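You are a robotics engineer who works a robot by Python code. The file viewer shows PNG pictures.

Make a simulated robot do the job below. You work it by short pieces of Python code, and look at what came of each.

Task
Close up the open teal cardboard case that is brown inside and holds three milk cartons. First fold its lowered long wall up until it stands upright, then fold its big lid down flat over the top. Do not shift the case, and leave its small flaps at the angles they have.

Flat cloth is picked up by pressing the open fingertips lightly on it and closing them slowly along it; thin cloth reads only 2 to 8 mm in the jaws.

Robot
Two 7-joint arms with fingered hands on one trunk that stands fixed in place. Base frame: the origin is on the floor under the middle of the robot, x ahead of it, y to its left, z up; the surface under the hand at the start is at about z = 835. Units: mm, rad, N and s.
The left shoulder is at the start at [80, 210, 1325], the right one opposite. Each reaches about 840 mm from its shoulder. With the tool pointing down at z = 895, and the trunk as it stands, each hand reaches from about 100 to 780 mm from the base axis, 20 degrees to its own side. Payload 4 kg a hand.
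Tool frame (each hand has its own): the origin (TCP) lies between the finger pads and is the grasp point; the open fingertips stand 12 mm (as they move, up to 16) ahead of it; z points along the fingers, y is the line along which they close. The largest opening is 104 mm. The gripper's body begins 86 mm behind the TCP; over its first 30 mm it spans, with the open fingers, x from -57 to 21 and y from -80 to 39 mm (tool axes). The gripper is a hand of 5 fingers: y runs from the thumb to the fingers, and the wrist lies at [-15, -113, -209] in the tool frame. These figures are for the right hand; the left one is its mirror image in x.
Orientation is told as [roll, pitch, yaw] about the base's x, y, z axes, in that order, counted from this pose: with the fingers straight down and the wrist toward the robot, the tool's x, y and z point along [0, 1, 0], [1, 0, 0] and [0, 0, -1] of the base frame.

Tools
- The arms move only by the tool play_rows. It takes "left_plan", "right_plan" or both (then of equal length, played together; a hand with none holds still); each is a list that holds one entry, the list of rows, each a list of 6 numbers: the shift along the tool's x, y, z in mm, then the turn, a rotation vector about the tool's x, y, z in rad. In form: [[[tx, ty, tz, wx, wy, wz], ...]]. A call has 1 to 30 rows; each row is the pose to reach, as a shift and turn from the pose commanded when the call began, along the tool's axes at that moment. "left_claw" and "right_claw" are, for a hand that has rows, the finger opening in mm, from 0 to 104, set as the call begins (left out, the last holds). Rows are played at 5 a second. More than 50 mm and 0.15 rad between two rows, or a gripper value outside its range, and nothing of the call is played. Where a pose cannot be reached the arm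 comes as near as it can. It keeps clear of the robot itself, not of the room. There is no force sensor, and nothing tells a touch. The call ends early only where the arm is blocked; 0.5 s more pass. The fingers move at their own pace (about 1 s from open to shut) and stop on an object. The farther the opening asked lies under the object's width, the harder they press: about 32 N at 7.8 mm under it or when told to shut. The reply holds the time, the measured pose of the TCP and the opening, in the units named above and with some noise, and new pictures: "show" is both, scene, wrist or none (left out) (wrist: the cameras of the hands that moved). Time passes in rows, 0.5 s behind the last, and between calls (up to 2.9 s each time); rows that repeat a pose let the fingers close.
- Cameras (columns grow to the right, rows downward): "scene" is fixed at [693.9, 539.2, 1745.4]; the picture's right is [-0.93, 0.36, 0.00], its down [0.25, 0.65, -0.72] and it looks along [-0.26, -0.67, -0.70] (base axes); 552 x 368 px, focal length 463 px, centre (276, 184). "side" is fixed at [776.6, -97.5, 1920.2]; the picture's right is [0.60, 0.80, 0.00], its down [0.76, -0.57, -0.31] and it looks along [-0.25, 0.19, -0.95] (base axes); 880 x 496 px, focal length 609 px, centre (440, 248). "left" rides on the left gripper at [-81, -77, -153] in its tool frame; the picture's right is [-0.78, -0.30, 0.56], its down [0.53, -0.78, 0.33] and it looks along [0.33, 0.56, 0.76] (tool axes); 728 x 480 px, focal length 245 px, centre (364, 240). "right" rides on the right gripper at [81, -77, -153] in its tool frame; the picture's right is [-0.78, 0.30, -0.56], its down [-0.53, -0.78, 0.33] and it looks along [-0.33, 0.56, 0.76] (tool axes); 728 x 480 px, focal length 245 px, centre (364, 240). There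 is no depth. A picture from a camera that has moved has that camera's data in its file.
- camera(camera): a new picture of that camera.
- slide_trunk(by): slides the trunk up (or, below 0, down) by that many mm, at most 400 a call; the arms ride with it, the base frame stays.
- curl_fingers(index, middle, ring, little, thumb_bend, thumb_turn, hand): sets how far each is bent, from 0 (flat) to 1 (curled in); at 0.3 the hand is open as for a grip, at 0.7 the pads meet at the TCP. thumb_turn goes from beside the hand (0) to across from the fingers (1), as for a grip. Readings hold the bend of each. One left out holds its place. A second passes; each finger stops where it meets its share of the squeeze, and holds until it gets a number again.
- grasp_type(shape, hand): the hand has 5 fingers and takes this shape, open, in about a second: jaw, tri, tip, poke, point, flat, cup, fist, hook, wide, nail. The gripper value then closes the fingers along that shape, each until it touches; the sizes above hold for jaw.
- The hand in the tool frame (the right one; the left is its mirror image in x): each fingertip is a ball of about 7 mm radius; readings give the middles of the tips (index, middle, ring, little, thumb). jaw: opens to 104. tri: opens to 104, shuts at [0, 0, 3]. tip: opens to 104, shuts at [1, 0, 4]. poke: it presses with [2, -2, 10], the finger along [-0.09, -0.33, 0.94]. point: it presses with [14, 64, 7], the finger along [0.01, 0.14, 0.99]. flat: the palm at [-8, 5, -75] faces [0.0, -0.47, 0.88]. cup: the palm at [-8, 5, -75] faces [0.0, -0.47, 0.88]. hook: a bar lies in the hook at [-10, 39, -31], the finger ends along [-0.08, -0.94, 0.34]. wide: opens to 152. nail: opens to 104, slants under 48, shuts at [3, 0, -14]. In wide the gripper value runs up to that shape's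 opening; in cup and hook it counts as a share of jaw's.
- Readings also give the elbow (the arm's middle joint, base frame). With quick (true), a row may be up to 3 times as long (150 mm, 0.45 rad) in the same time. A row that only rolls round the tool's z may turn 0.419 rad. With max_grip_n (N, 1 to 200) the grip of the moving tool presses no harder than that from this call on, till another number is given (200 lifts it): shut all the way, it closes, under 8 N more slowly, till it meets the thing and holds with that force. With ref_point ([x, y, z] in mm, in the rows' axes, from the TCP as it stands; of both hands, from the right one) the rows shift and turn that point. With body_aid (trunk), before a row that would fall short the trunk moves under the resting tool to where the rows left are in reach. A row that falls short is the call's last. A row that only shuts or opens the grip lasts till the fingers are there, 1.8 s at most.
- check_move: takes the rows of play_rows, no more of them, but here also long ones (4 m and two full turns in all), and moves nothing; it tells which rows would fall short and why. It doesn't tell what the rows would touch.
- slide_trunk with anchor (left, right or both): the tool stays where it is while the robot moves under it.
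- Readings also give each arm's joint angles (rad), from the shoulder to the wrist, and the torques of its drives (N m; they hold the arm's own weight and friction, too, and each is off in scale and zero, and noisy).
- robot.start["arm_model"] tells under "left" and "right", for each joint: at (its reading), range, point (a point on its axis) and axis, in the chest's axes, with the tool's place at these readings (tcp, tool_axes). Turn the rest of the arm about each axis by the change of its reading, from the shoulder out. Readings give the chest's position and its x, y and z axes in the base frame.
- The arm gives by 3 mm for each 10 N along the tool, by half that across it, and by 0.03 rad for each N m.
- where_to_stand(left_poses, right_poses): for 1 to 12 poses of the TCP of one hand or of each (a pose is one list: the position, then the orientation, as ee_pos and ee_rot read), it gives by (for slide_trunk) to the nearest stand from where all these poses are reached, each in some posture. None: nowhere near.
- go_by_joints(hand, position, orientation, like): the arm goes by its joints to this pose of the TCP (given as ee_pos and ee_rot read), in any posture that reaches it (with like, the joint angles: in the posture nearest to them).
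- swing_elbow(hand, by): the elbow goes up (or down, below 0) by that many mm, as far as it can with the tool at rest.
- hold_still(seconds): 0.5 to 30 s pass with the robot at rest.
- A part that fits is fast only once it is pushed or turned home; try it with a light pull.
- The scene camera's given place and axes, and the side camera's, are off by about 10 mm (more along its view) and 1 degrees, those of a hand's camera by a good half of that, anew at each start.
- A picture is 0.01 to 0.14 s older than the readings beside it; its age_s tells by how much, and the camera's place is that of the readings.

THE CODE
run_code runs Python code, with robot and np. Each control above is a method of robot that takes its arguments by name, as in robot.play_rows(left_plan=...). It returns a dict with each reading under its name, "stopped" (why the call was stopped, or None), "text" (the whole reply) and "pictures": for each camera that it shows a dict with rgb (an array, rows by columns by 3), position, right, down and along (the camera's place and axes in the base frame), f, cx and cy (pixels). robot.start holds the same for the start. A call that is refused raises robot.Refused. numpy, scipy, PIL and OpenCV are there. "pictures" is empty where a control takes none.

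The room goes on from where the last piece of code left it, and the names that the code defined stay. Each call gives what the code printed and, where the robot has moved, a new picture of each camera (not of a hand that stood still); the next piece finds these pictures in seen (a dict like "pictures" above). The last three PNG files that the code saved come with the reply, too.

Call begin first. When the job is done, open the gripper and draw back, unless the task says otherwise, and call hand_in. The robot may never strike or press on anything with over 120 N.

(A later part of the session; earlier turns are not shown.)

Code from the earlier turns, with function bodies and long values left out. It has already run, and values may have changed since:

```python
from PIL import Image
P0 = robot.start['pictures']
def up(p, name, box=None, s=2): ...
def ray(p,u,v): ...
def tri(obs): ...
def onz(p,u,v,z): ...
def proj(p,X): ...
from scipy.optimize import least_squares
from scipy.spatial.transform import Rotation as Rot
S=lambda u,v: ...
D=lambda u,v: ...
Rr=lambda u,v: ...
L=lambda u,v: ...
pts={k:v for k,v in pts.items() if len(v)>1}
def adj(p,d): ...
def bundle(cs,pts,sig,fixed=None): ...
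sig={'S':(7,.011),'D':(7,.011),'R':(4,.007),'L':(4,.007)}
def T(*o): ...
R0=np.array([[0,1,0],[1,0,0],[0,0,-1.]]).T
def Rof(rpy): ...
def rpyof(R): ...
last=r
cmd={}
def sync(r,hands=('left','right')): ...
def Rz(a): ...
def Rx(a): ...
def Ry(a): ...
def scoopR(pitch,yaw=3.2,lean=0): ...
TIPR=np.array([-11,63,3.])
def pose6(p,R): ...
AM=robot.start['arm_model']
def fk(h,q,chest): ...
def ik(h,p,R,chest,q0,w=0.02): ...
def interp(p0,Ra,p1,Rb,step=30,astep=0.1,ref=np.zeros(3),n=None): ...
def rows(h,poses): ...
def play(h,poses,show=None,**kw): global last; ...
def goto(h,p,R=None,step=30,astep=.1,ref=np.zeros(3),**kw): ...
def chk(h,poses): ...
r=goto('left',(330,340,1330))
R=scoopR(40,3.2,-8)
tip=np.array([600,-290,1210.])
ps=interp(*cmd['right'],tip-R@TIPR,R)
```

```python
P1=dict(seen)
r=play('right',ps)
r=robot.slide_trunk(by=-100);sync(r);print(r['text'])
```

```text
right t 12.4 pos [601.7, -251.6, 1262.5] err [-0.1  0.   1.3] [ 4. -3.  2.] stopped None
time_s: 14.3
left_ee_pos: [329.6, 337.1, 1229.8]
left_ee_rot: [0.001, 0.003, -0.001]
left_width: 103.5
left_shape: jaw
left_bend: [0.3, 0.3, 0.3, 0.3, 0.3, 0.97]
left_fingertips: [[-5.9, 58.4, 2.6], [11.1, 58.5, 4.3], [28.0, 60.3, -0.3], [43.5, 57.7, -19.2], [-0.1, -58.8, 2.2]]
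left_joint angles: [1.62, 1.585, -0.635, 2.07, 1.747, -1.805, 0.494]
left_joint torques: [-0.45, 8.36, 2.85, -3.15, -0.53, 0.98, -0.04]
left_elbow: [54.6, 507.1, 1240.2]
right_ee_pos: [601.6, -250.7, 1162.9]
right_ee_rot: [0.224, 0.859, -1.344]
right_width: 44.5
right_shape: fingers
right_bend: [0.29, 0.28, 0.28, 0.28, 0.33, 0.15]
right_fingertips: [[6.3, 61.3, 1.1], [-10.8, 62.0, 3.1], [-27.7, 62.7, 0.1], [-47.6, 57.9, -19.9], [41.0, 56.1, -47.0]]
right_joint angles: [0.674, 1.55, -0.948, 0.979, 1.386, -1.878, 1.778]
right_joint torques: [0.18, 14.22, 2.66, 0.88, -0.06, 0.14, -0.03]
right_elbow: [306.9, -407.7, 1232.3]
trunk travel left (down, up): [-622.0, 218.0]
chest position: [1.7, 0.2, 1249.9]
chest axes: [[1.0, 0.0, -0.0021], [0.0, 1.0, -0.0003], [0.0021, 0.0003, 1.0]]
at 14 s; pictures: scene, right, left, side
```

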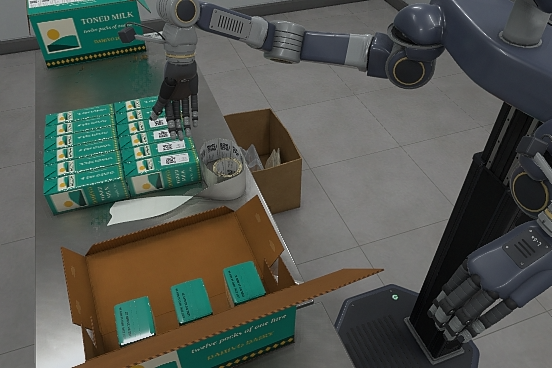

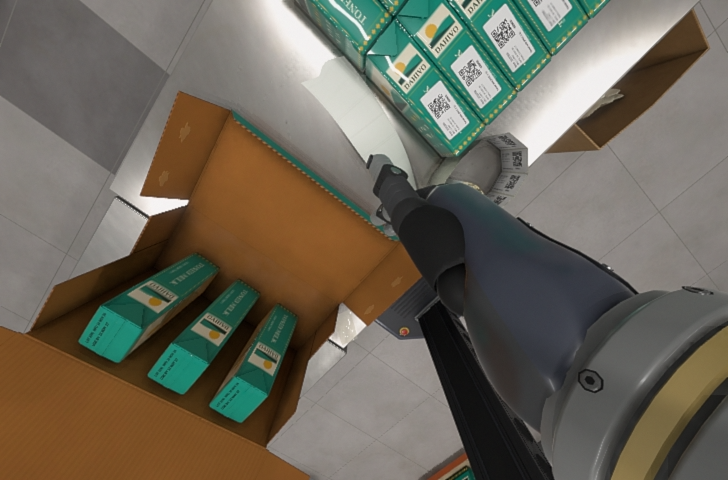

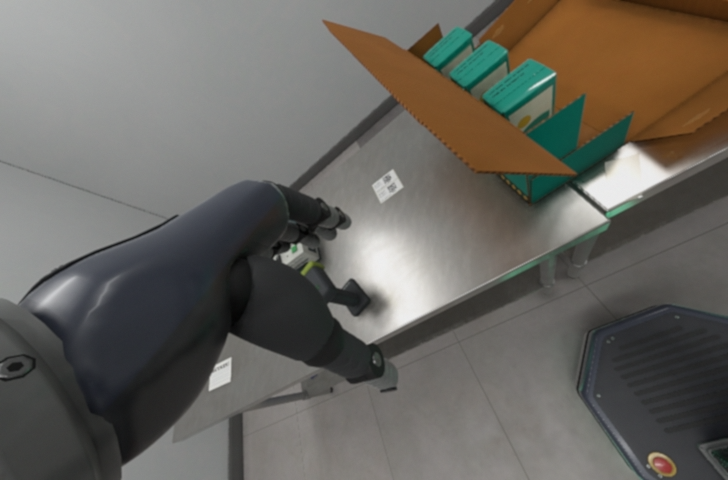

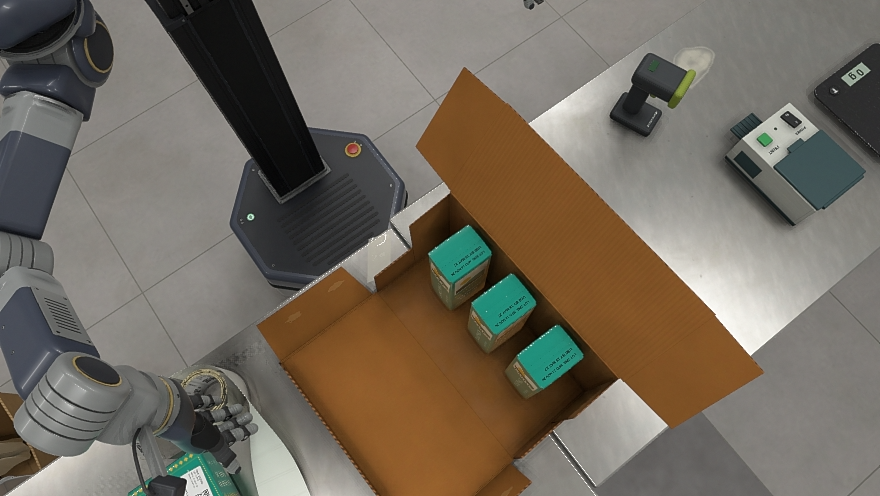

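```python
P2=dict(seen)
TIPR=np.array([-10.8,62,3.1])
def tipgo(h,tip,R=None,**kw):
    ref=TIPR*([1,1,1] if h=='right' else [-1,1,1])
    if R is None:R=cmd[h][1]
    return goto(h,np.array(tip,float)-R@ref,R,ref=ref,**kw)
r=tipgo('right',(625,-280,975),scoopR(40,3.2,-8),show='both')
P3=r['pictures']
up(P2['right'],'a.png',(60,0,560,440),2.6)
up(P3['right'],'b.png',(0,0,560,480),2.4)
up(P2['left'],'c.png',(300,0,728,260),3)
```

```text
right t 15.7 pos [626.6, -244.2, 1022.3] err [-0.1 -1.8 -3.2] [ 0. -2.  3.] stopped None
at 16 s; pictures: scene, right, side, a.png, b.png, c.png
```

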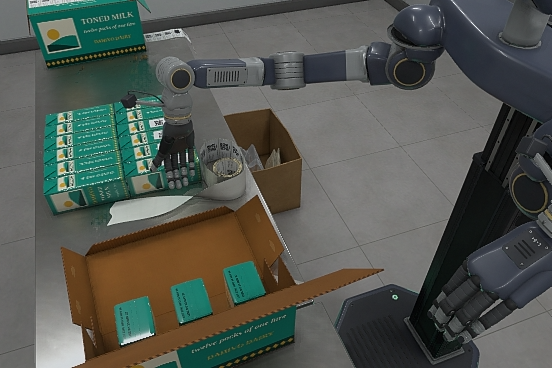

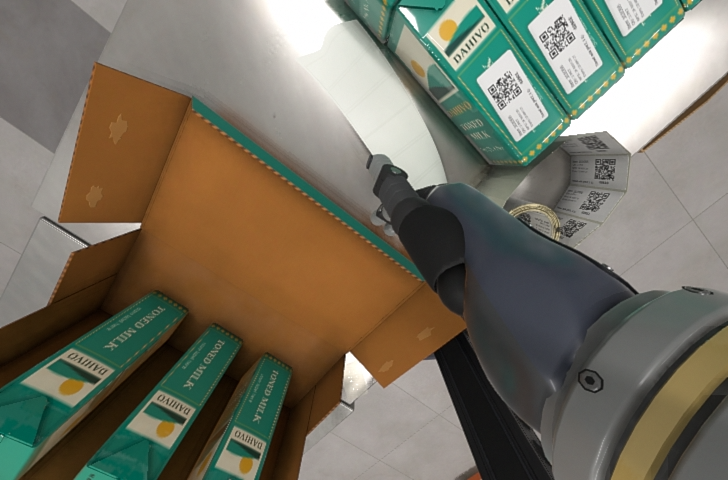

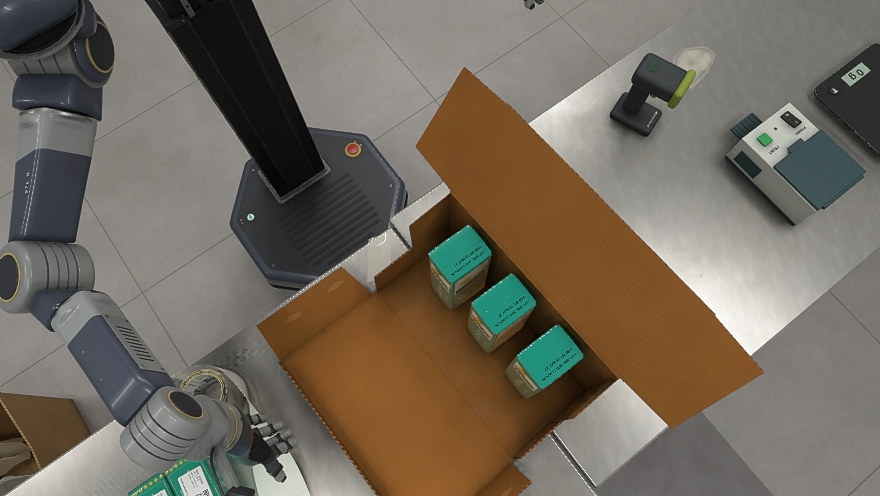

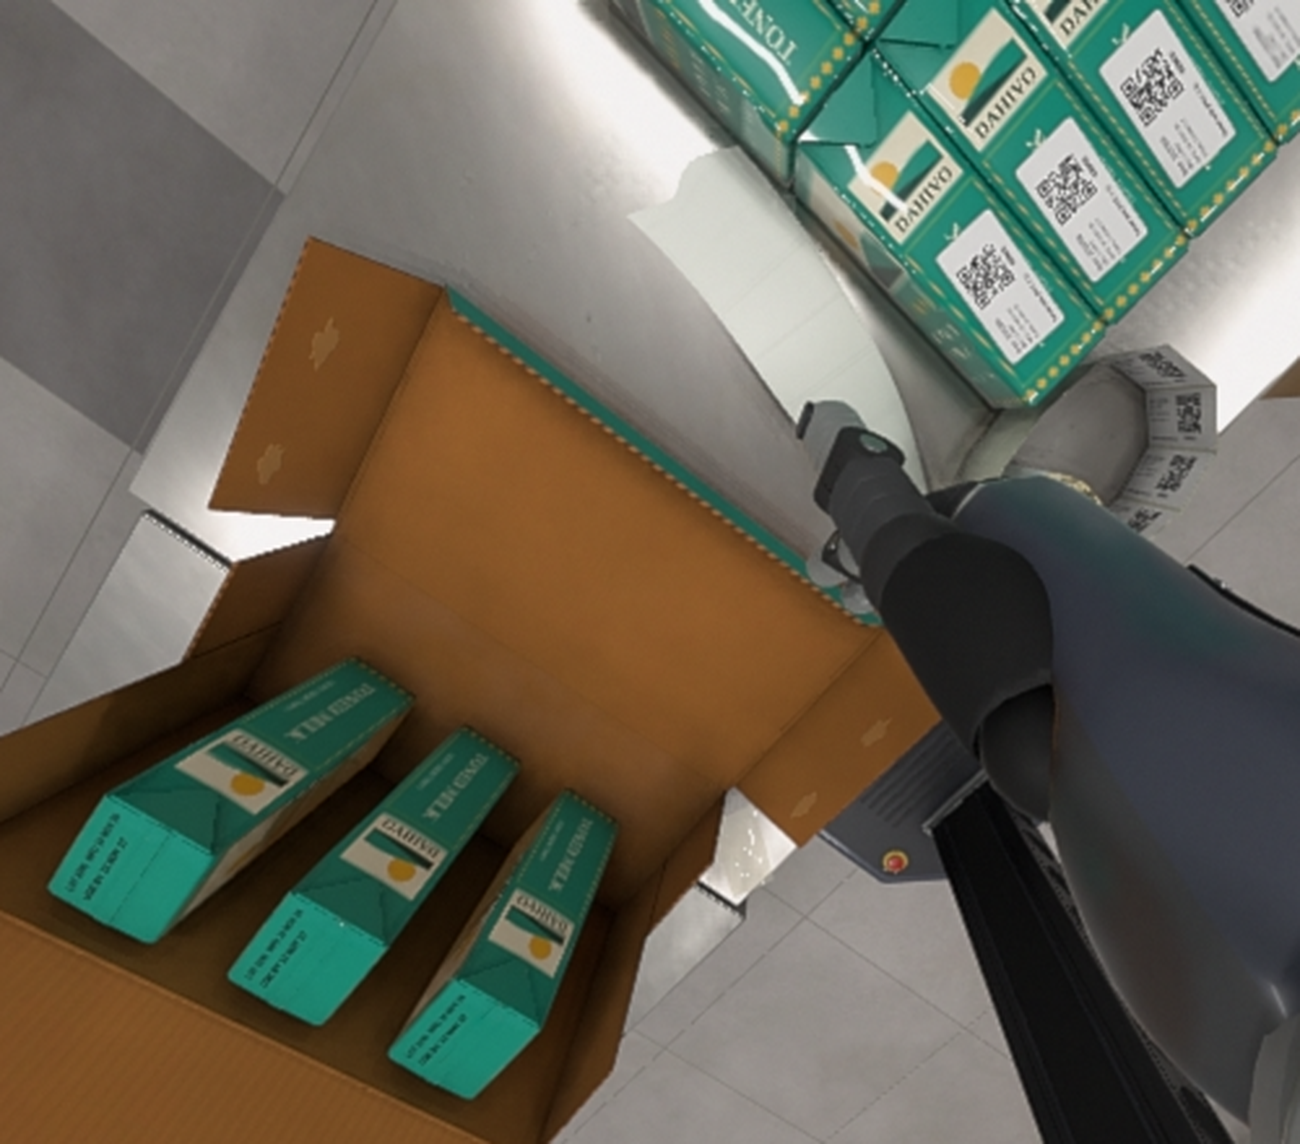

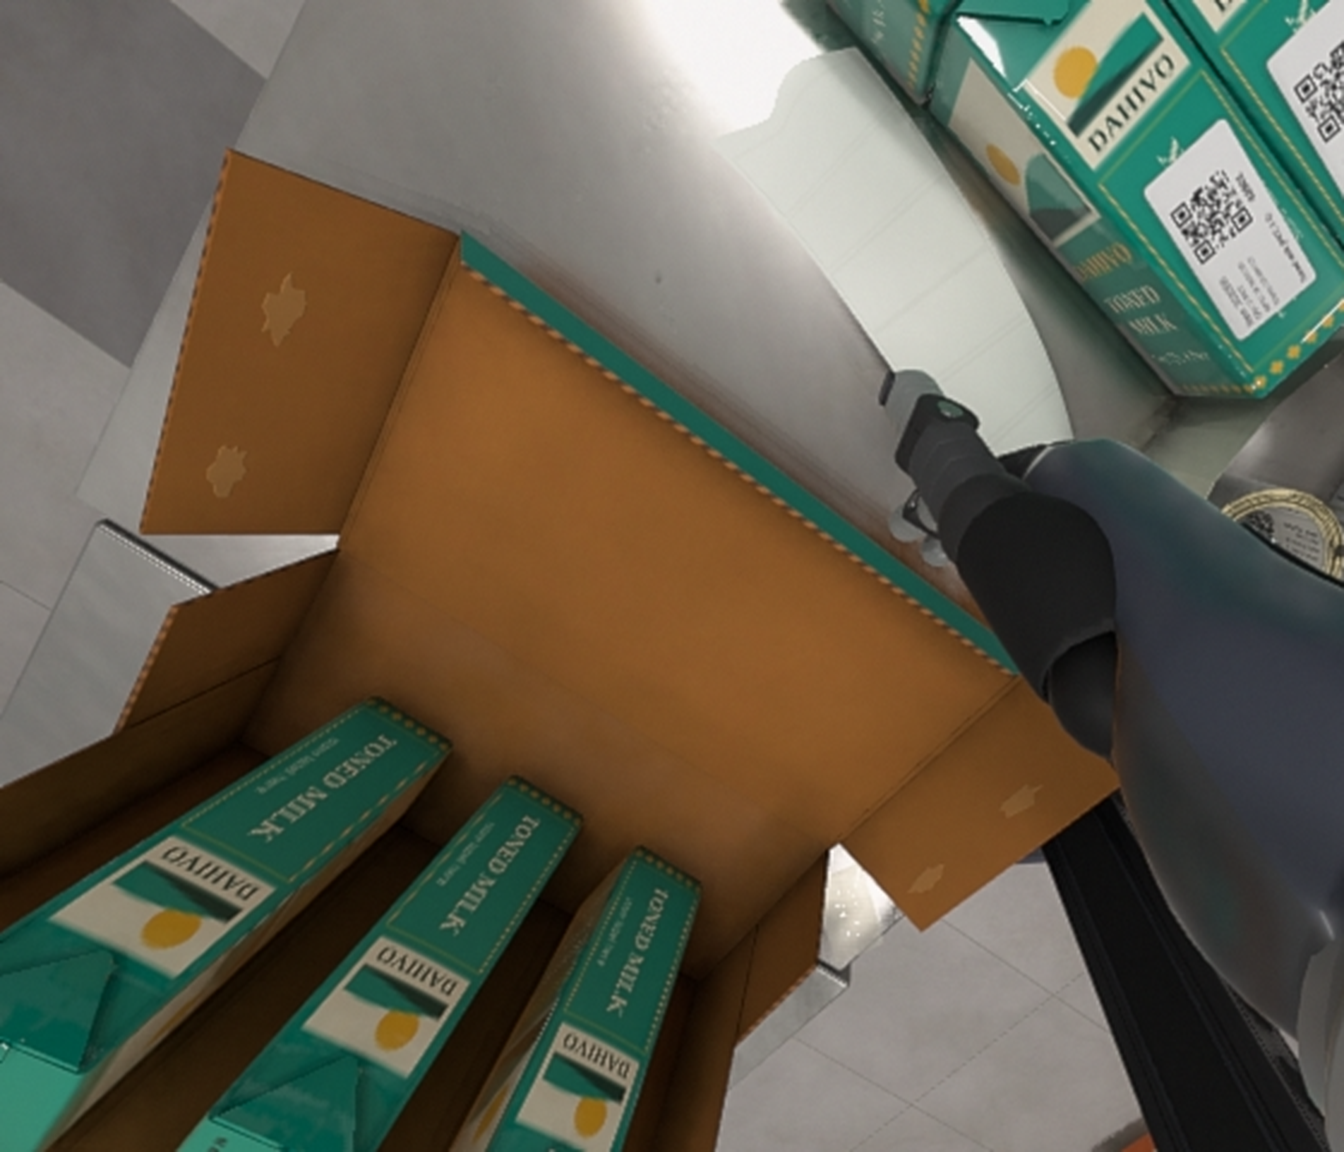

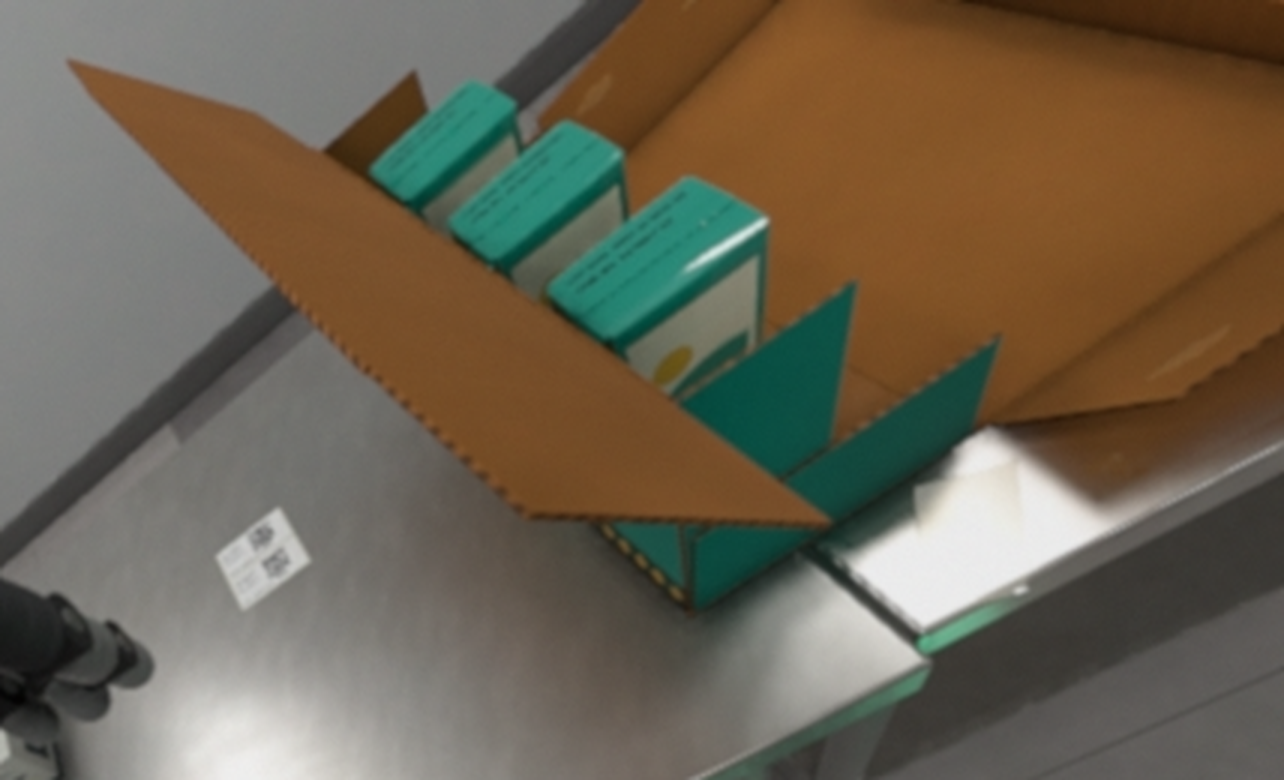

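```python
cs={'S':P0['scene'],'D':P0['side'],'R':P0['right'],'L':P0['left'],'R2':P2['right'],'R3':P3['right'],'L2':P2['left']}
R2=lambda u,v:('R2',60+u/2.6,v/2.6);R3=lambda u,v:('R3',u/2.4,v/2.4);L2=lambda u,v:('L2',300+u/3,v/3)
pt2={k:list(v) for k,v in pts.items()}
add={'wall tip far':[R2(446,287),R3(461,232)],'lip far':[R2(452,308),R3(463,264)],
'flap far tip':[R2(309,237),R3(228,150)],'flap far root':[R2(210,508),R3(141,531)],
'flap near root':[R2(796,845),R3(921,931),L2(1181,396)],'bottom flap far top':[R2(232,564),R3(173,605)],
'hinge far':[R2(334,530),R3(338,545)],'hinge near':[R2(727,787),R3(835,844),L2(985,425)],
'bottom flap near top':[L2(1000,335),R2(714,860),R3(817,962)],'back flap near top':[L2(855,282)],'back flap far top':[L2(415,70)],
'lid flap far tip':[L2(67,60)],'lid flap near tip':[L2(527,516)],'lid flap near root':[L2(832,523)],'back bottom near':[L2(693,610)],
'c1 a':[L2(768,218),R2(541,1030)],'c1 b':[L2(690,177),R2(448,978)],'c3 a':[R2(214,850),L2(516,100)],'c3 b':[R2(105,795),L2(474,81)],
'paper corner':[S(375,265),Rr(857,689),L(968,233),R2(627,215),R3(714,139)],
'paper c2':[S(402,182),L(1135,163),R2(737,146),R3(857,47)],
'table R far':[R2(131,491),R3(77,497)],'table L far':[R2(146,511),R3(101,521),Rr(628,388),D(878,1070)],
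'table L near':[Rr(72,943),L(857,1022),S(1122,533),L2(930,662)],
'table R near':[Rr(112,925),L(852,990),L2(922,634),R2(745,905)],
'speck':[R2(588,318),R3(659,278)],
'c3 foot a':[R2(415,698),R3(453,743),D(712,860),Rr(474,537)],
'c2 foot a':[R2(520,761),R3(582,818),D(620,751),Rr(394,626)],
'c1 foot a':[R2(619,822),R3(701,882)],
'c1 foot b':[R2(568,789),R3(641,846),D(529,649),Rr(359,675)],
}
pt2['table L far']=[]
add['table L far']=[R2(146,511),R3(101,521),D(878,1070)]
add['c3 foot a']=[R2(415,698),R3(453,743),Rr(474,537)]
add['c2 foot a']=[R2(520,761),R3(582,818),Rr(394,626)]
for k,v in add.items(): pt2.setdefault(k,[]);pt2[k]+=v
def adjc(p,d,e=np.zeros(6)):
    B=np.array([p['right'],p['down'],p['along']]).T
    B2=B@Rot.from_rotvec(d[3:]+e[3:]).as_matrix();q=dict(p)
    q['position']=p['position']+B@(d[:3]+e[:3]);q['right'],q['down'],q['along']=B2.T
    return q
def bundle2(cs,pts,verbose=True):
    names=list(cs);keys=list(pts);G='SDRL';n=len(names)
    X0=np.array([tri([(cs[c],u,v) for c,u,v in pts[k]])[0] for k in keys])
    def un(x):
        g=x[:24].reshape(4,6);e=x[24:24+6*n].reshape(n,6);X=x[24+6*n:].reshape(-1,3)
        return g,e,X,{m:adjc(cs[m],g[G.index(m[0])],e[i]) for i,m in enumerate(names)}
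    def f(x):
        g,e,X,cc=un(x);r=[]
        for k,Xk in zip(keys,X):
            for c,u,v in pts[k]: r+=list((proj(cc[c],Xk)-[u,v])/0.7)
        for i,m in enumerate(G): r+=list(g[i,:3]/sig[m][0])+list(g[i,3:]/sig[m][1])
        r+=list((e[:,:3]/0.5).ravel())+list((e[:,3:]/0.0015).ravel())
        return np.array(r)
    s=least_squares(f,np.r_[np.zeros(24+6*n),X0.ravel()],loss='soft_l1',x_scale='jac',max_nfev=60)
    g,e,X,cc=un(s.x)
    for k,Xk in zip(keys,X): print(k,Xk.round(1),[(c,round(float(np.linalg.norm(proj(cc[c],Xk)-[u,v])),1)) for c,u,v in pts[k]])
    print(g*[1,1,1,1000,1000,1000])
    return cc,dict(zip(keys,X)),dict(zip(G,g))
CC,XX,GG=bundle2(cs,pt2)
```

```text
wall tip near [ 498.5 -254.2  870.2] [('S', 0.7), ('D', 0.1), ('R', 0.4)]
wall tip far [ 870.4 -234.1  872.4] [('S', 0.5), ('R', 0.2), ('L', 0.9), ('R2', 0.3), ('R3', 0.5)]
lip far [ 843.9 -232.1  907.4] [('S', 1.2), ('L', 0.1), ('R2', 1.1), ('R3', 0.2)]
hinge near [489.2 -54.5 846.2] [('D', 1.8), ('R', 0.8), ('L', 2.0), ('R2', 1.1), ('R3', 0.6), ('L2', 0.4)]
hinge far [858.3 -31.8 845.6] [('D', 1.0), ('R', 0.8), ('L', 0.4), ('R2', 0.6), ('R3', 0.0)]
flap near tip [ 437.8 -245.1  922. ] [('S', 0.2), ('D', 0.3), ('R', 0.3)]
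flap near root [428.7 -76.4 897.1] [('S', 1.4), ('D', 0.1), ('R', 0.4), ('L', 0.3), ('R2', 1.9), ('R3', 0.8), ('L2', 1.2)]
flap far tip [ 904.8 -218.9  941. ] [('S', 0.2), ('R', 0.8), ('L', 0.4), ('R2', 0.3), ('R3', 0.2)]
flap far root [895.2 -34.3 915.1] [('S', 0.6), ('D', 0.5), ('R', 0.5), ('L', 0.4), ('R2', 0.4), ('R3', 0.4)]
lid hinge far [ 849.1  139.3 1050.8] [('D', 0.3), ('R', 0.2), ('L', 1.7)]
lid hinge near [ 483.9  119.2 1049.4] [('D', 0.2), ('L', 0.2)]
lid flap far root [ 939.3  149.7 1061.6] [('D', 0.1), ('R', 0.2), ('L', 0.2)]
lid flap far tip [ 933.7  244.  1182.4] [('D', 0.2), ('L', 0.6), ('L2', 0.8)]
lid tip far [ 850.8  247.4 1182.2] [('D', 0.1), ('L', 0.1)]
lid tip near [ 472.5  228.7 1184.7] [('D', 0.7), ('L', 0.7)]
lid flap near tip [ 387.5  218.7 1180.8] [('S', 0.2), ('D', 0.5), ('L', 0.9), ('L2', 0.2)]
lid flap near root [ 391.4  122.3 1059.7] [('S', 0.4), ('D', 0.2), ('L', 0.8), ('L2', 0.5)]
back flap near top [ 486.9   40.6 1042.9] [('D', 0.7), ('L', 0.5), ('S', 1.3), ('L2', 0.2)]
back flap far top [ 853.    58.3 1043.1] [('R', 0.4), ('L', 0.4), ('L2', 0.2)]
bottom flap near top [488.6 -42.6 929.5] [('D', 0.3), ('L', 0.8), ('S', 0.5), ('L2', 0.5), ('R2', 0.6), ('R3', 0.3)]
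bottom flap far top [859.8 -22.2 929.7] [('R', 0.8), ('L', 0.3), ('R2', 1.1), ('R3', 0.3)]
c1 a [ 541.1   37.1 1046. ] [('D', 0.7), ('R', 0.1), ('L', 0.3), ('S', 0.4), ('L2', 0.9), ('R2', 1.4)]
c1 b [ 597.6   36.4 1044.8] [('D', 0.2), ('R', 0.6), ('L', 0.8), ('S', 0.7), ('L2', 0.6), ('R2', 3.0)]
c3 a [ 738.9   46.4 1044.6] [('D', 0.9), ('R', 0.9), ('L', 1.5), ('S', 0.3), ('R2', 1.8), ('L2', 1.7)]
c3 b [ 795.2   47.  1044.9] [('D', 0.9), ('R', 0.6), ('L', 0.1), ('S', 0.2), ('R2', 0.4), ('L2', 1.4)]
back bottom near [480.9 120.6 843.1] [('L', 0.8), ('S', 0.7), ('L2', 0.7)]
table L far [972.9  50.8 839.1] [('R2', 0.3), ('R3', 0.2), ('D', 0.1)]
paper corner [ 816.7 -346.5  840.3] [('S', 0.2), ('R', 1.9), ('L', 1.0), ('R2', 1.1), ('R3', 0.7)]
paper c2 [ 786.4 -422.2  844.4] [('S', 0.6), ('L', 0.2), ('R2', 0.3), ('R3', 0.5)]
table R far [982.3  37.9 846.5] [('R2', 0.0), ('R3', 0.0)]
table L near [386.6  51.4 835.9] [('R', 0.2), ('L', 0.9), ('S', 0.9), ('L2', 0.2)]
table R near [401.6  43.4 836.6] [('R', 0.8), ('L', 0.6), ('L2', 0.3), ('R2', 3.5)]
speck [ 803.5 -275.9  830.7] [('R2', 0.0), ('R3', 0.0)]
c3 foot a [739.5  47.3 846. ] [('R2', 0.5), ('R3', 0.5), ('R', 1.1)]
c2 foot a [640.6  44.2 844.5] [('R2', 0.6), ('R3', 0.3), ('R', 0.2)]
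c1 foot a [540.7  39.5 841.9] [('R2', 0.2), ('R3', 0.1)]
c1 foot b [595.   36.7 846.3] [('R2', 0.4), ('R3', 0.2), ('D', 0.8), ('R', 0.5)]
[[  6.82  -1.26 -12.99   8.13  -0.43 -14.13]
 [ -0.33   2.07   1.73  -2.58 -19.49  -1.12]
 [  3.62   2.93  -0.34 -10.18  -0.9    2.21]
 [  4.81  -0.4    4.61   2.46  -0.32   1.71]]
at 16 s; pictures: none, as the robot has not moved
```

```python
sc=np.array([(375,265),(430,256),(500,243),(560,229),(600,212),(640,187),(675,162),(700,145),(722,130)],float)
sc=np.array([np.interp(np.linspace(0,8,200),range(9),sc[:,i]) for i in (0,1)]).T
for o in (R3(770,212),R3(830,281),R3(888,368),R2(700,300),R2(795,420)):
    best=min(((sum(t[1]),tuple(t[0])) for t in (tri([(CC[o[0]],o[1],o[2]),(CC['S'],*S(u,v)[1:])]) for u,v in sc)))
    print(best)
up(seen['side'],'a.png',(130,340,400,496),5)
up(P0['scene'],'b.png',(90,120,280,240),7)
```

```text
(0.2, (np.float64(774.8), np.float64(-340.3), np.float64(842.0)))
(1.0, (np.float64(730.2), np.float64(-336.1), np.float64(842.2)))
(0.0, (np.float64(678.3), np.float64(-323.5), np.float64(854.4)))
(0.8, (np.float64(748.4), np.float64(-336.8), np.float64(843.2)))
(0.2, (np.float64(648.1), np.float64(-320.5), np.float64(865.0)))
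at 16 s; pictures: a.png, b.png
```

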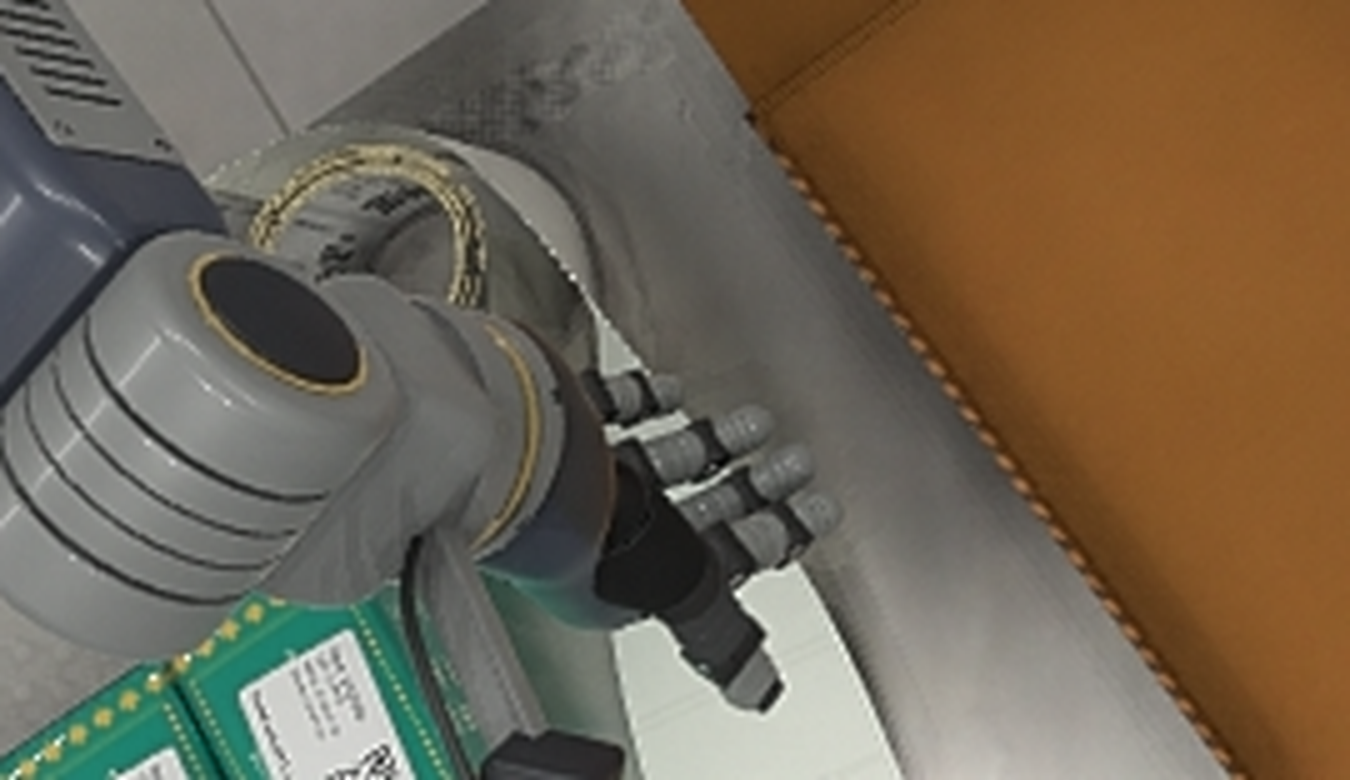

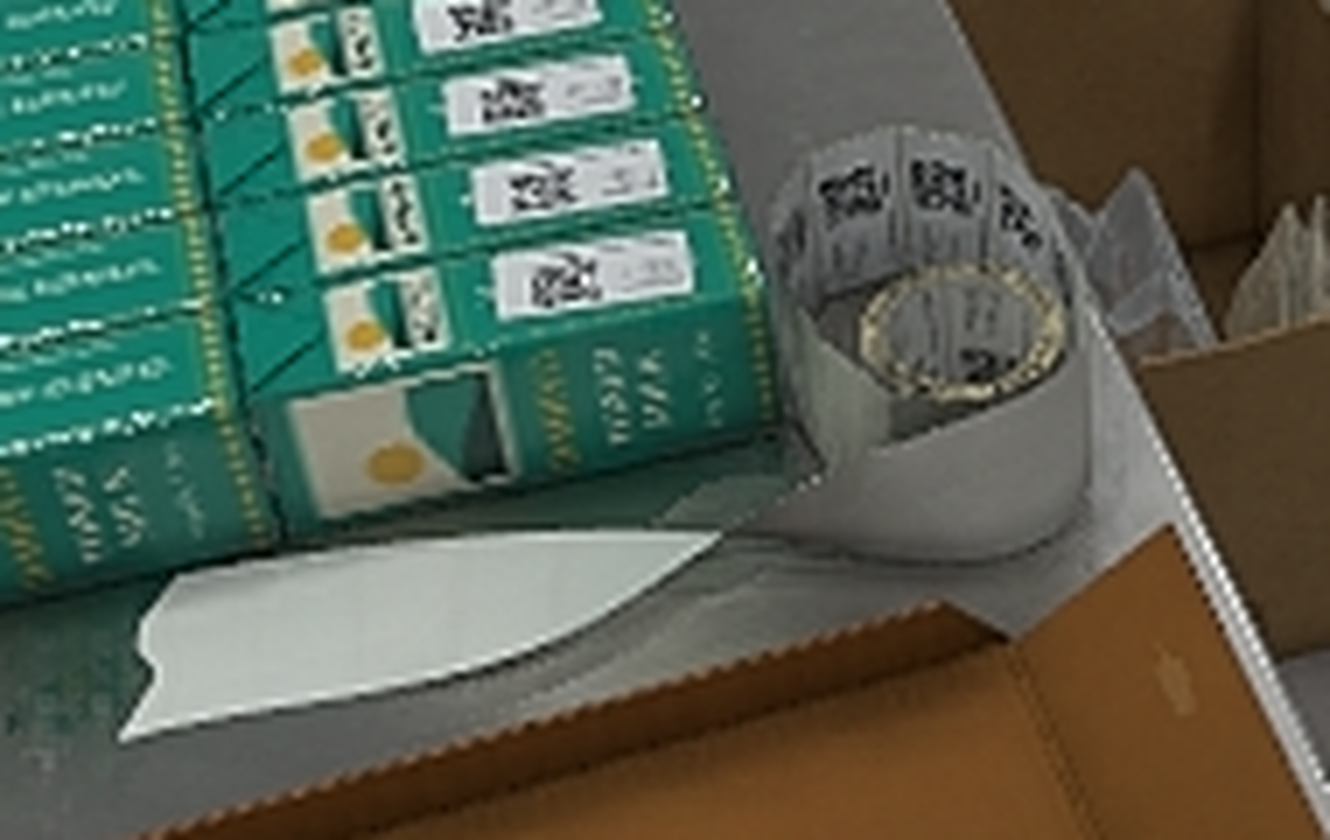

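```python
YAW=3.3
O=np.array([489.2,-54.5,844.]);RC=Rz(YAW)
def cw(u,v,w): return O+RC@np.array([u,v,w],float)
def wc(X): return RC.T@(np.asarray(X)-O)
for k in ('wall tip near','wall tip far','lip far','hinge far','lid hinge near','lid hinge far','lid tip near','lid tip far','flap near tip','flap near root','flap far tip','flap far root','lid flap near tip','lid flap near root','lid flap far tip','lid flap far root'): print(k,wc(XX[k]))
def tips(r,h):
    p=np.array(r[h+'_ee_pos']);R=Rof(r[h+'_ee_rot'])
    return np.array([wc(p+R@np.array(t)) for t in r[h+'_fingertips']])
U=163
Rs=scoopR(40,YAW,-12)
r=tipgo('right',cw(U,-228,90),Rs,step=20)
r=tipgo('right',cw(U,-220,32),Rs,step=12,show='both')
print(tips(r,'right'),r['right_joint angles'])
up(r['pictures']['right'],'a.png',(200,80,520,340),4)
up(r['pictures']['scene'],'b.png',(90,120,300,280),6)
```

```text
wall tip near [  -2.23 -199.91   26.16]
wall tip far [ 370.18 -201.21   28.39]
lip far [ 343.85 -197.75   63.37]
hinge far [369.79   1.41   1.62]
lid hinge near [  4.72 173.76 205.36]
lid hinge far [370.46 172.77 206.77]
lid tip near [ -0.35 283.73 340.69]
lid tip far [378.38 280.57 338.21]
flap near tip [ -62.26 -187.37   77.97]
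flap near root [-61.66 -18.38  53.12]
flap far tip [ 405.46 -188.03   97.02]
flap far root [406.48  -3.21  71.11]
lid flap near tip [-85.78 278.63 336.8 ]
lid flap near root [-87.44 182.11 215.72]
lid flap far tip [460.92 272.4  338.37]
lid flap far root [461.08 177.96 217.58]
right t 16.7 pos [663.2, -235.0, 984.1] err [ 0.   0.3 -0.6] [-6.  7.  6.] stopped None
right t 18.1 pos [662.1, -226.1, 925.2] err [-0.6  1.2 -1.5] [-6.  6.  3.] stopped None
[[ 178.63 -220.04   36.  ]
 [ 162.24 -219.03   30.77]
 [ 145.42 -221.84   28.74]
 [ 122.63 -234.07   40.99]
 [ 205.67 -253.23   77.38]] [0.525, 1.19, -1.084, 0.728, 1.182, -1.374, 1.566]
at 18 s; pictures: scene, right, side, a.png, b.png
```

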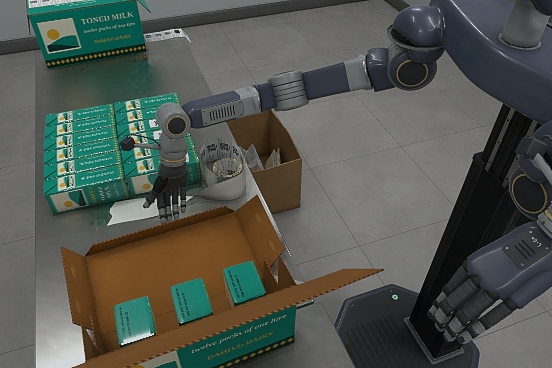

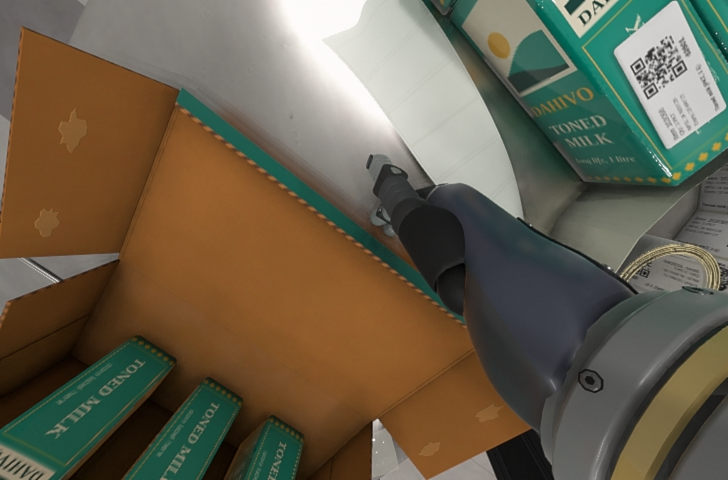

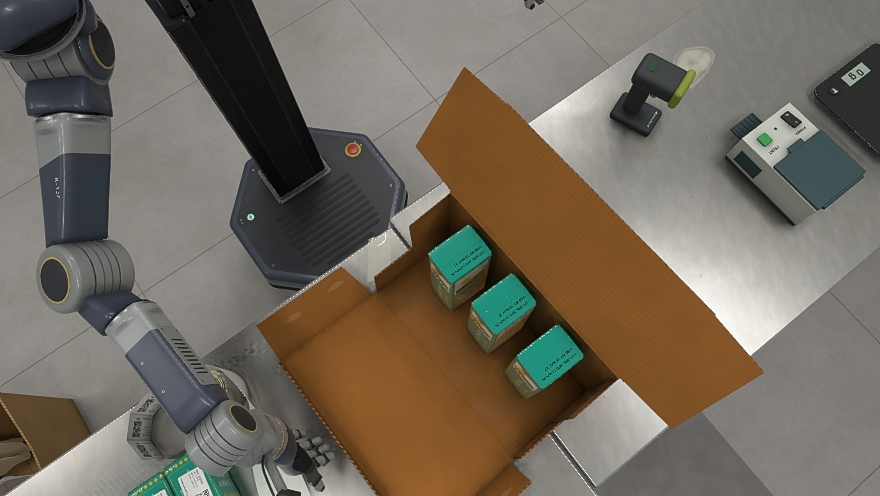

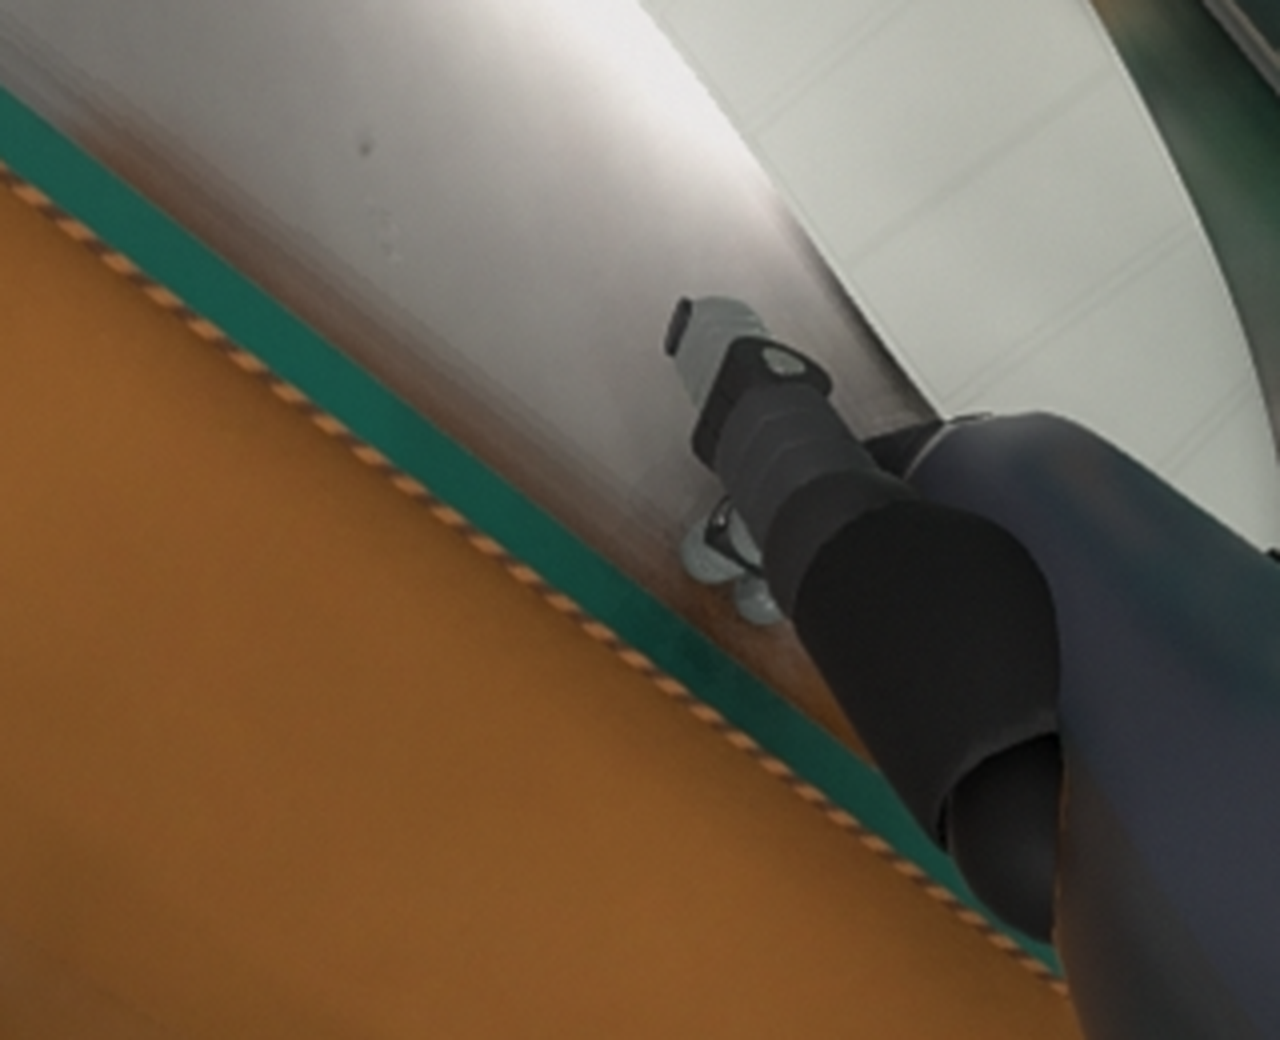

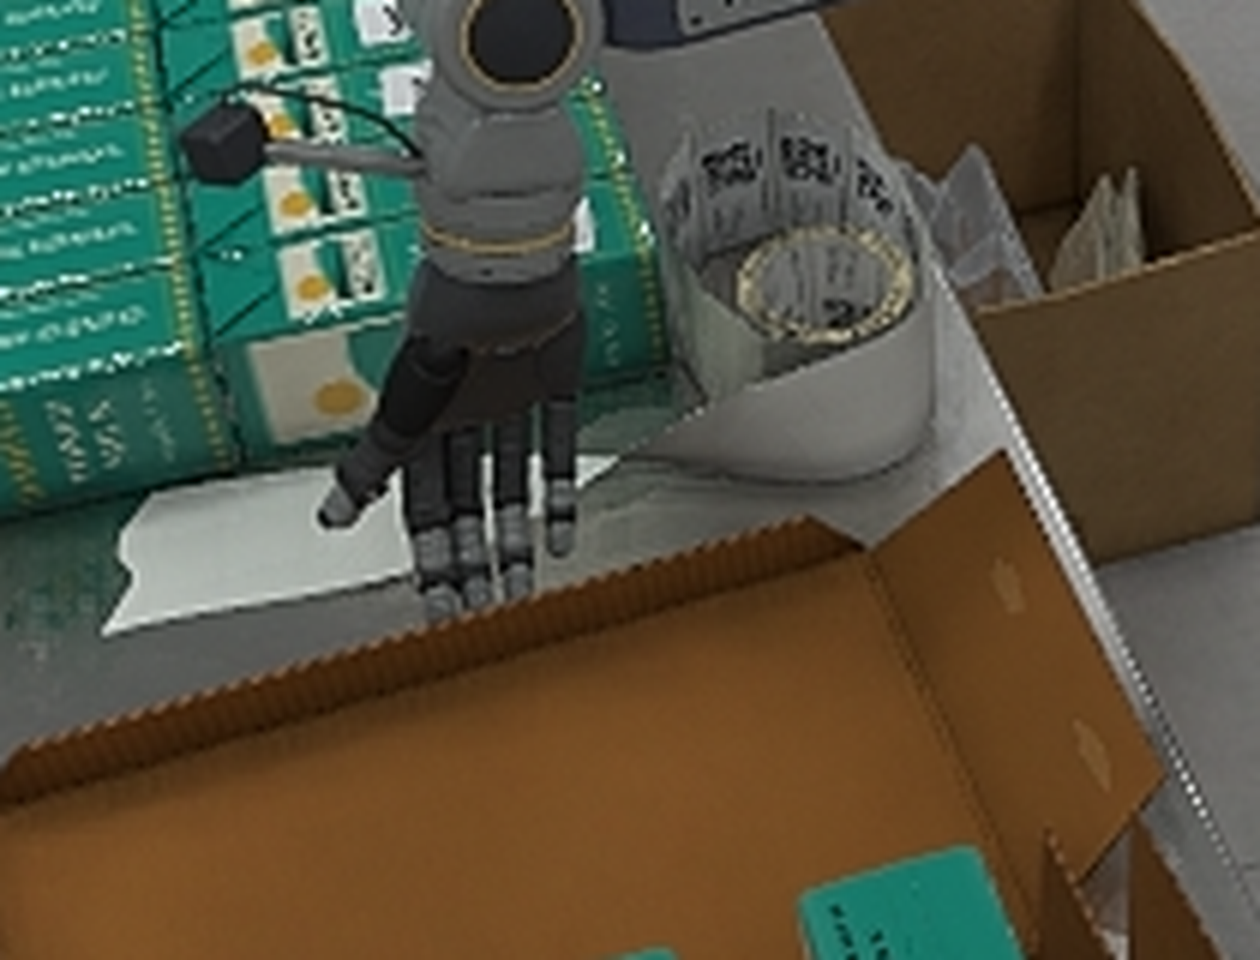

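```python
P4=r['pictures']
from PIL import ImageDraw
def cal(p,name): return adjc(p,GG[{'scene':'S','side':'D','right':'R','left':'L'}[name]])
c4=cal(P4['right'],'right')
print('speck',tri([(c4,200+365/4,80+148/4),(CC['R2'],*R2(588,318)[1:]),(CC['R3'],*R3(659,278)[1:])]))
print('corner',tri([(c4,180.5,88),(CC['R3'],*R3(461,232)[1:]),(CC['L'],*L(765,281)[1:])]))
def wallpt(u,rho,th,d=0):
    t=np.radians(th);return cw(u,-rho*np.cos(t)+d*np.sin(t),rho*np.sin(t)+d*np.cos(t))
def lidpt(u,rho,ph,d=0):
    t=np.radians(ph);return cw(u,173.3-rho*np.cos(t)+d*np.sin(t),206+rho*np.sin(t)+d*np.cos(t))
def overlay(p,name,fn,th=None,ph=None,box=None,s=2,r=None,h='right'):
    c=cal(p,name);im=Image.fromarray(p['rgb'].astype(np.uint8))
    if box is None: box=(0,0,im.width,im.height)
    im=im.crop(box);im=im.resize((int(im.width*s),int(im.height*s)),Image.LANCZOS);d=ImageDraw.Draw(im)
    def pl(X,col):
        q=(proj(c,np.array(X))-box[:2])*s;d.line([tuple(a) for a in q],fill=col,width=1)
    if th is not None:
        pl([wallpt(0,0,th),wallpt(0,202.5,th),wallpt(370,202.5,th),wallpt(370,0,th),wallpt(0,0,th)],(255,0,0))
        pl([wallpt(0,202.5,th),wallpt(26,204,th,35),wallpt(344,204,th,35),wallpt(370,202.5,th)],(255,255,0))
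    if ph is not None:
        pl([lidpt(0,0,ph),lidpt(0,173,ph),lidpt(375,173,ph),lidpt(375,0,ph),lidpt(0,0,ph)],(0,255,255))
    if r is not None:
        for t in tips(r,h):
            q=(proj(c,cw(*t))-box[:2])*s;d.ellipse([q[0]-3,q[1]-3,q[0]+3,q[1]+3],outline=(255,0,255))
    im.save(fn)
overlay(P4['right'],'right','a.png',th=7.7,box=(100,40,560,480),s=2.8,r=r)
```

```text
speck (array([ 800. , -277.1,  842.1]), [0.5, 0.4, 0.2])
corner (array([ 872.4, -234.4,  869.3]), [1.3, 1.0, 1.2])
at 18 s; pictures: a.png
```

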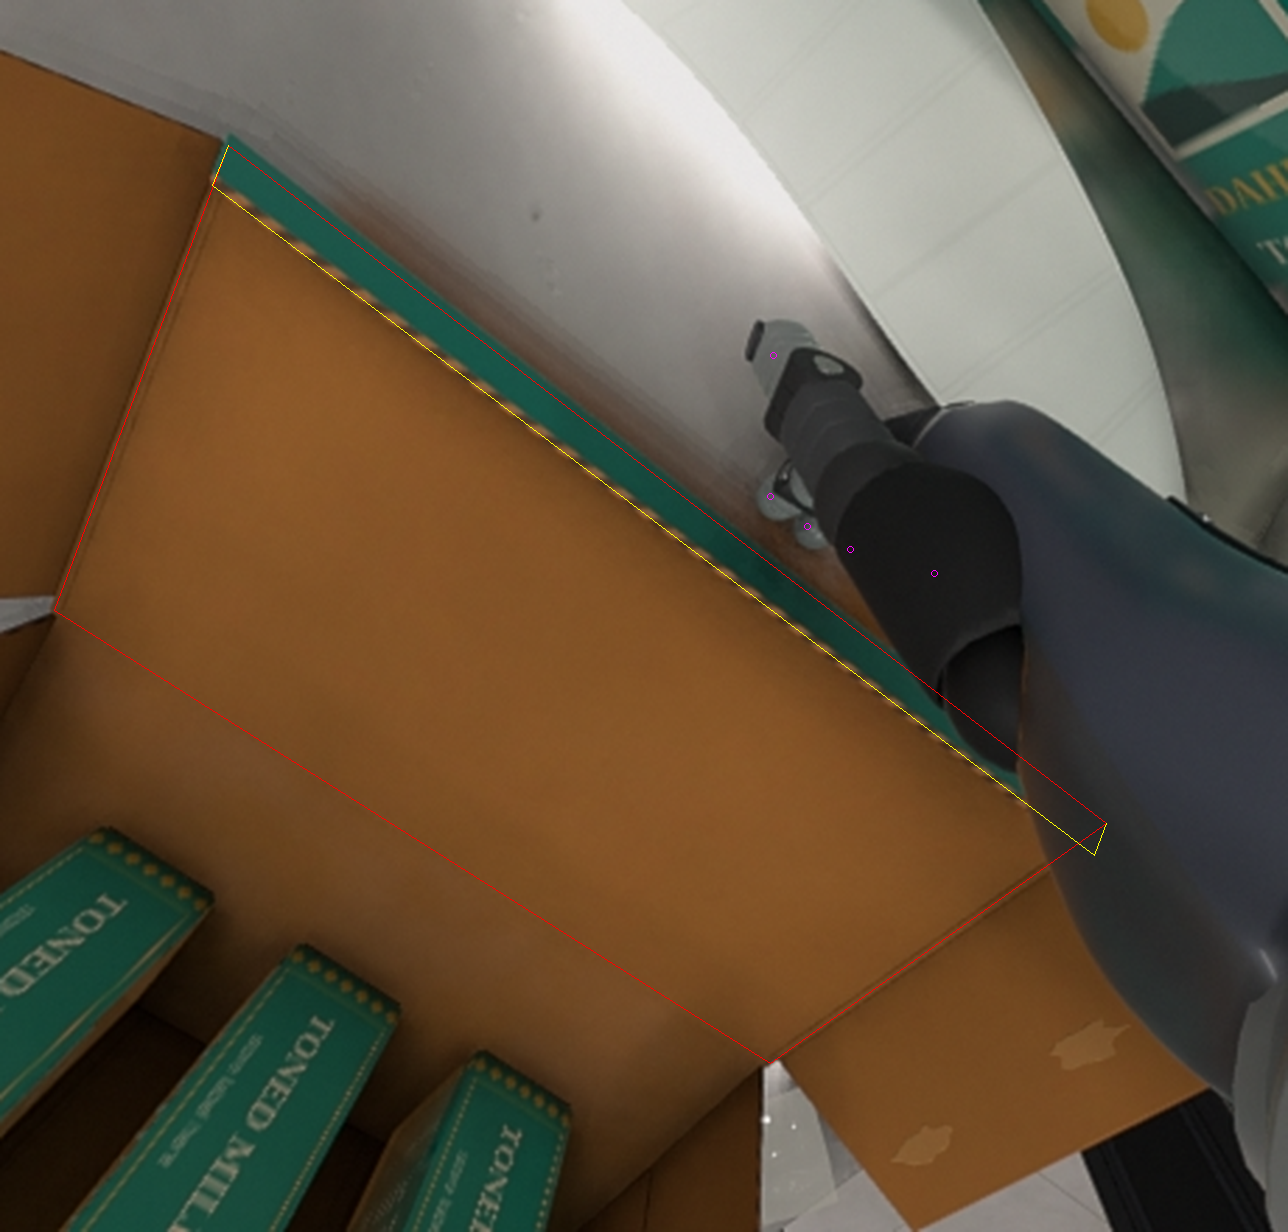

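```python
Rs=scoopR(36,YAW,-7)
r=tipgo('right',cw(U,-216,20),Rs,step=8,astep=.04)
r=tipgo('right',cw(U,-213,11),Rs,step=5)
print(tips(r,'right'),r['right_bend'])
r=tipgo('right',cw(U,-200,11),Rs,step=5,show='both')
print(tips(r,'right'),r['right_bend'],r['right_joint torques'])
overlay(r['pictures']['right'],'right','a.png',th=7.7,box=(100,40,560,480),s=2.8,r=r)
```

```text
right t 19.2 pos [666.2, -226.1, 915.4] err [-0.6  0.5 -1.5] [1. 2. 1.] stopped None
right t 19.9 pos [667.2, -223.7, 907.1] err [ 0.6 -0.1 -0.8] [1. 3. 0.] stopped None
[[ 180.22 -214.24   13.93]
 [ 163.45 -213.03   10.16]
 [ 146.53 -215.87    9.33]
 [ 124.91 -229.25   22.46]
 [ 210.8  -250.14   50.27]] [0.29, 0.28, 0.28, 0.28, 0.33, 0.15]
right t 20.8 pos [666.2, -210.5, 905.9] err [ 0.3  0.2 -2. ] [-1.  3.  1.] stopped None
[[ 180.   -201.1    12.79]
 [ 163.22 -199.91    9.03]
 [ 146.3  -202.77    8.21]
 [ 124.7  -216.14   21.38]
 [ 210.62 -236.9    49.2 ]] [0.29, 0.28, 0.28, 0.28, 0.33, 0.15] [-0.25, 15.79, 1.35, 2.09, 0.16, -0.04, -0.01]
at 21 s; pictures: scene, right, side, a.png
```

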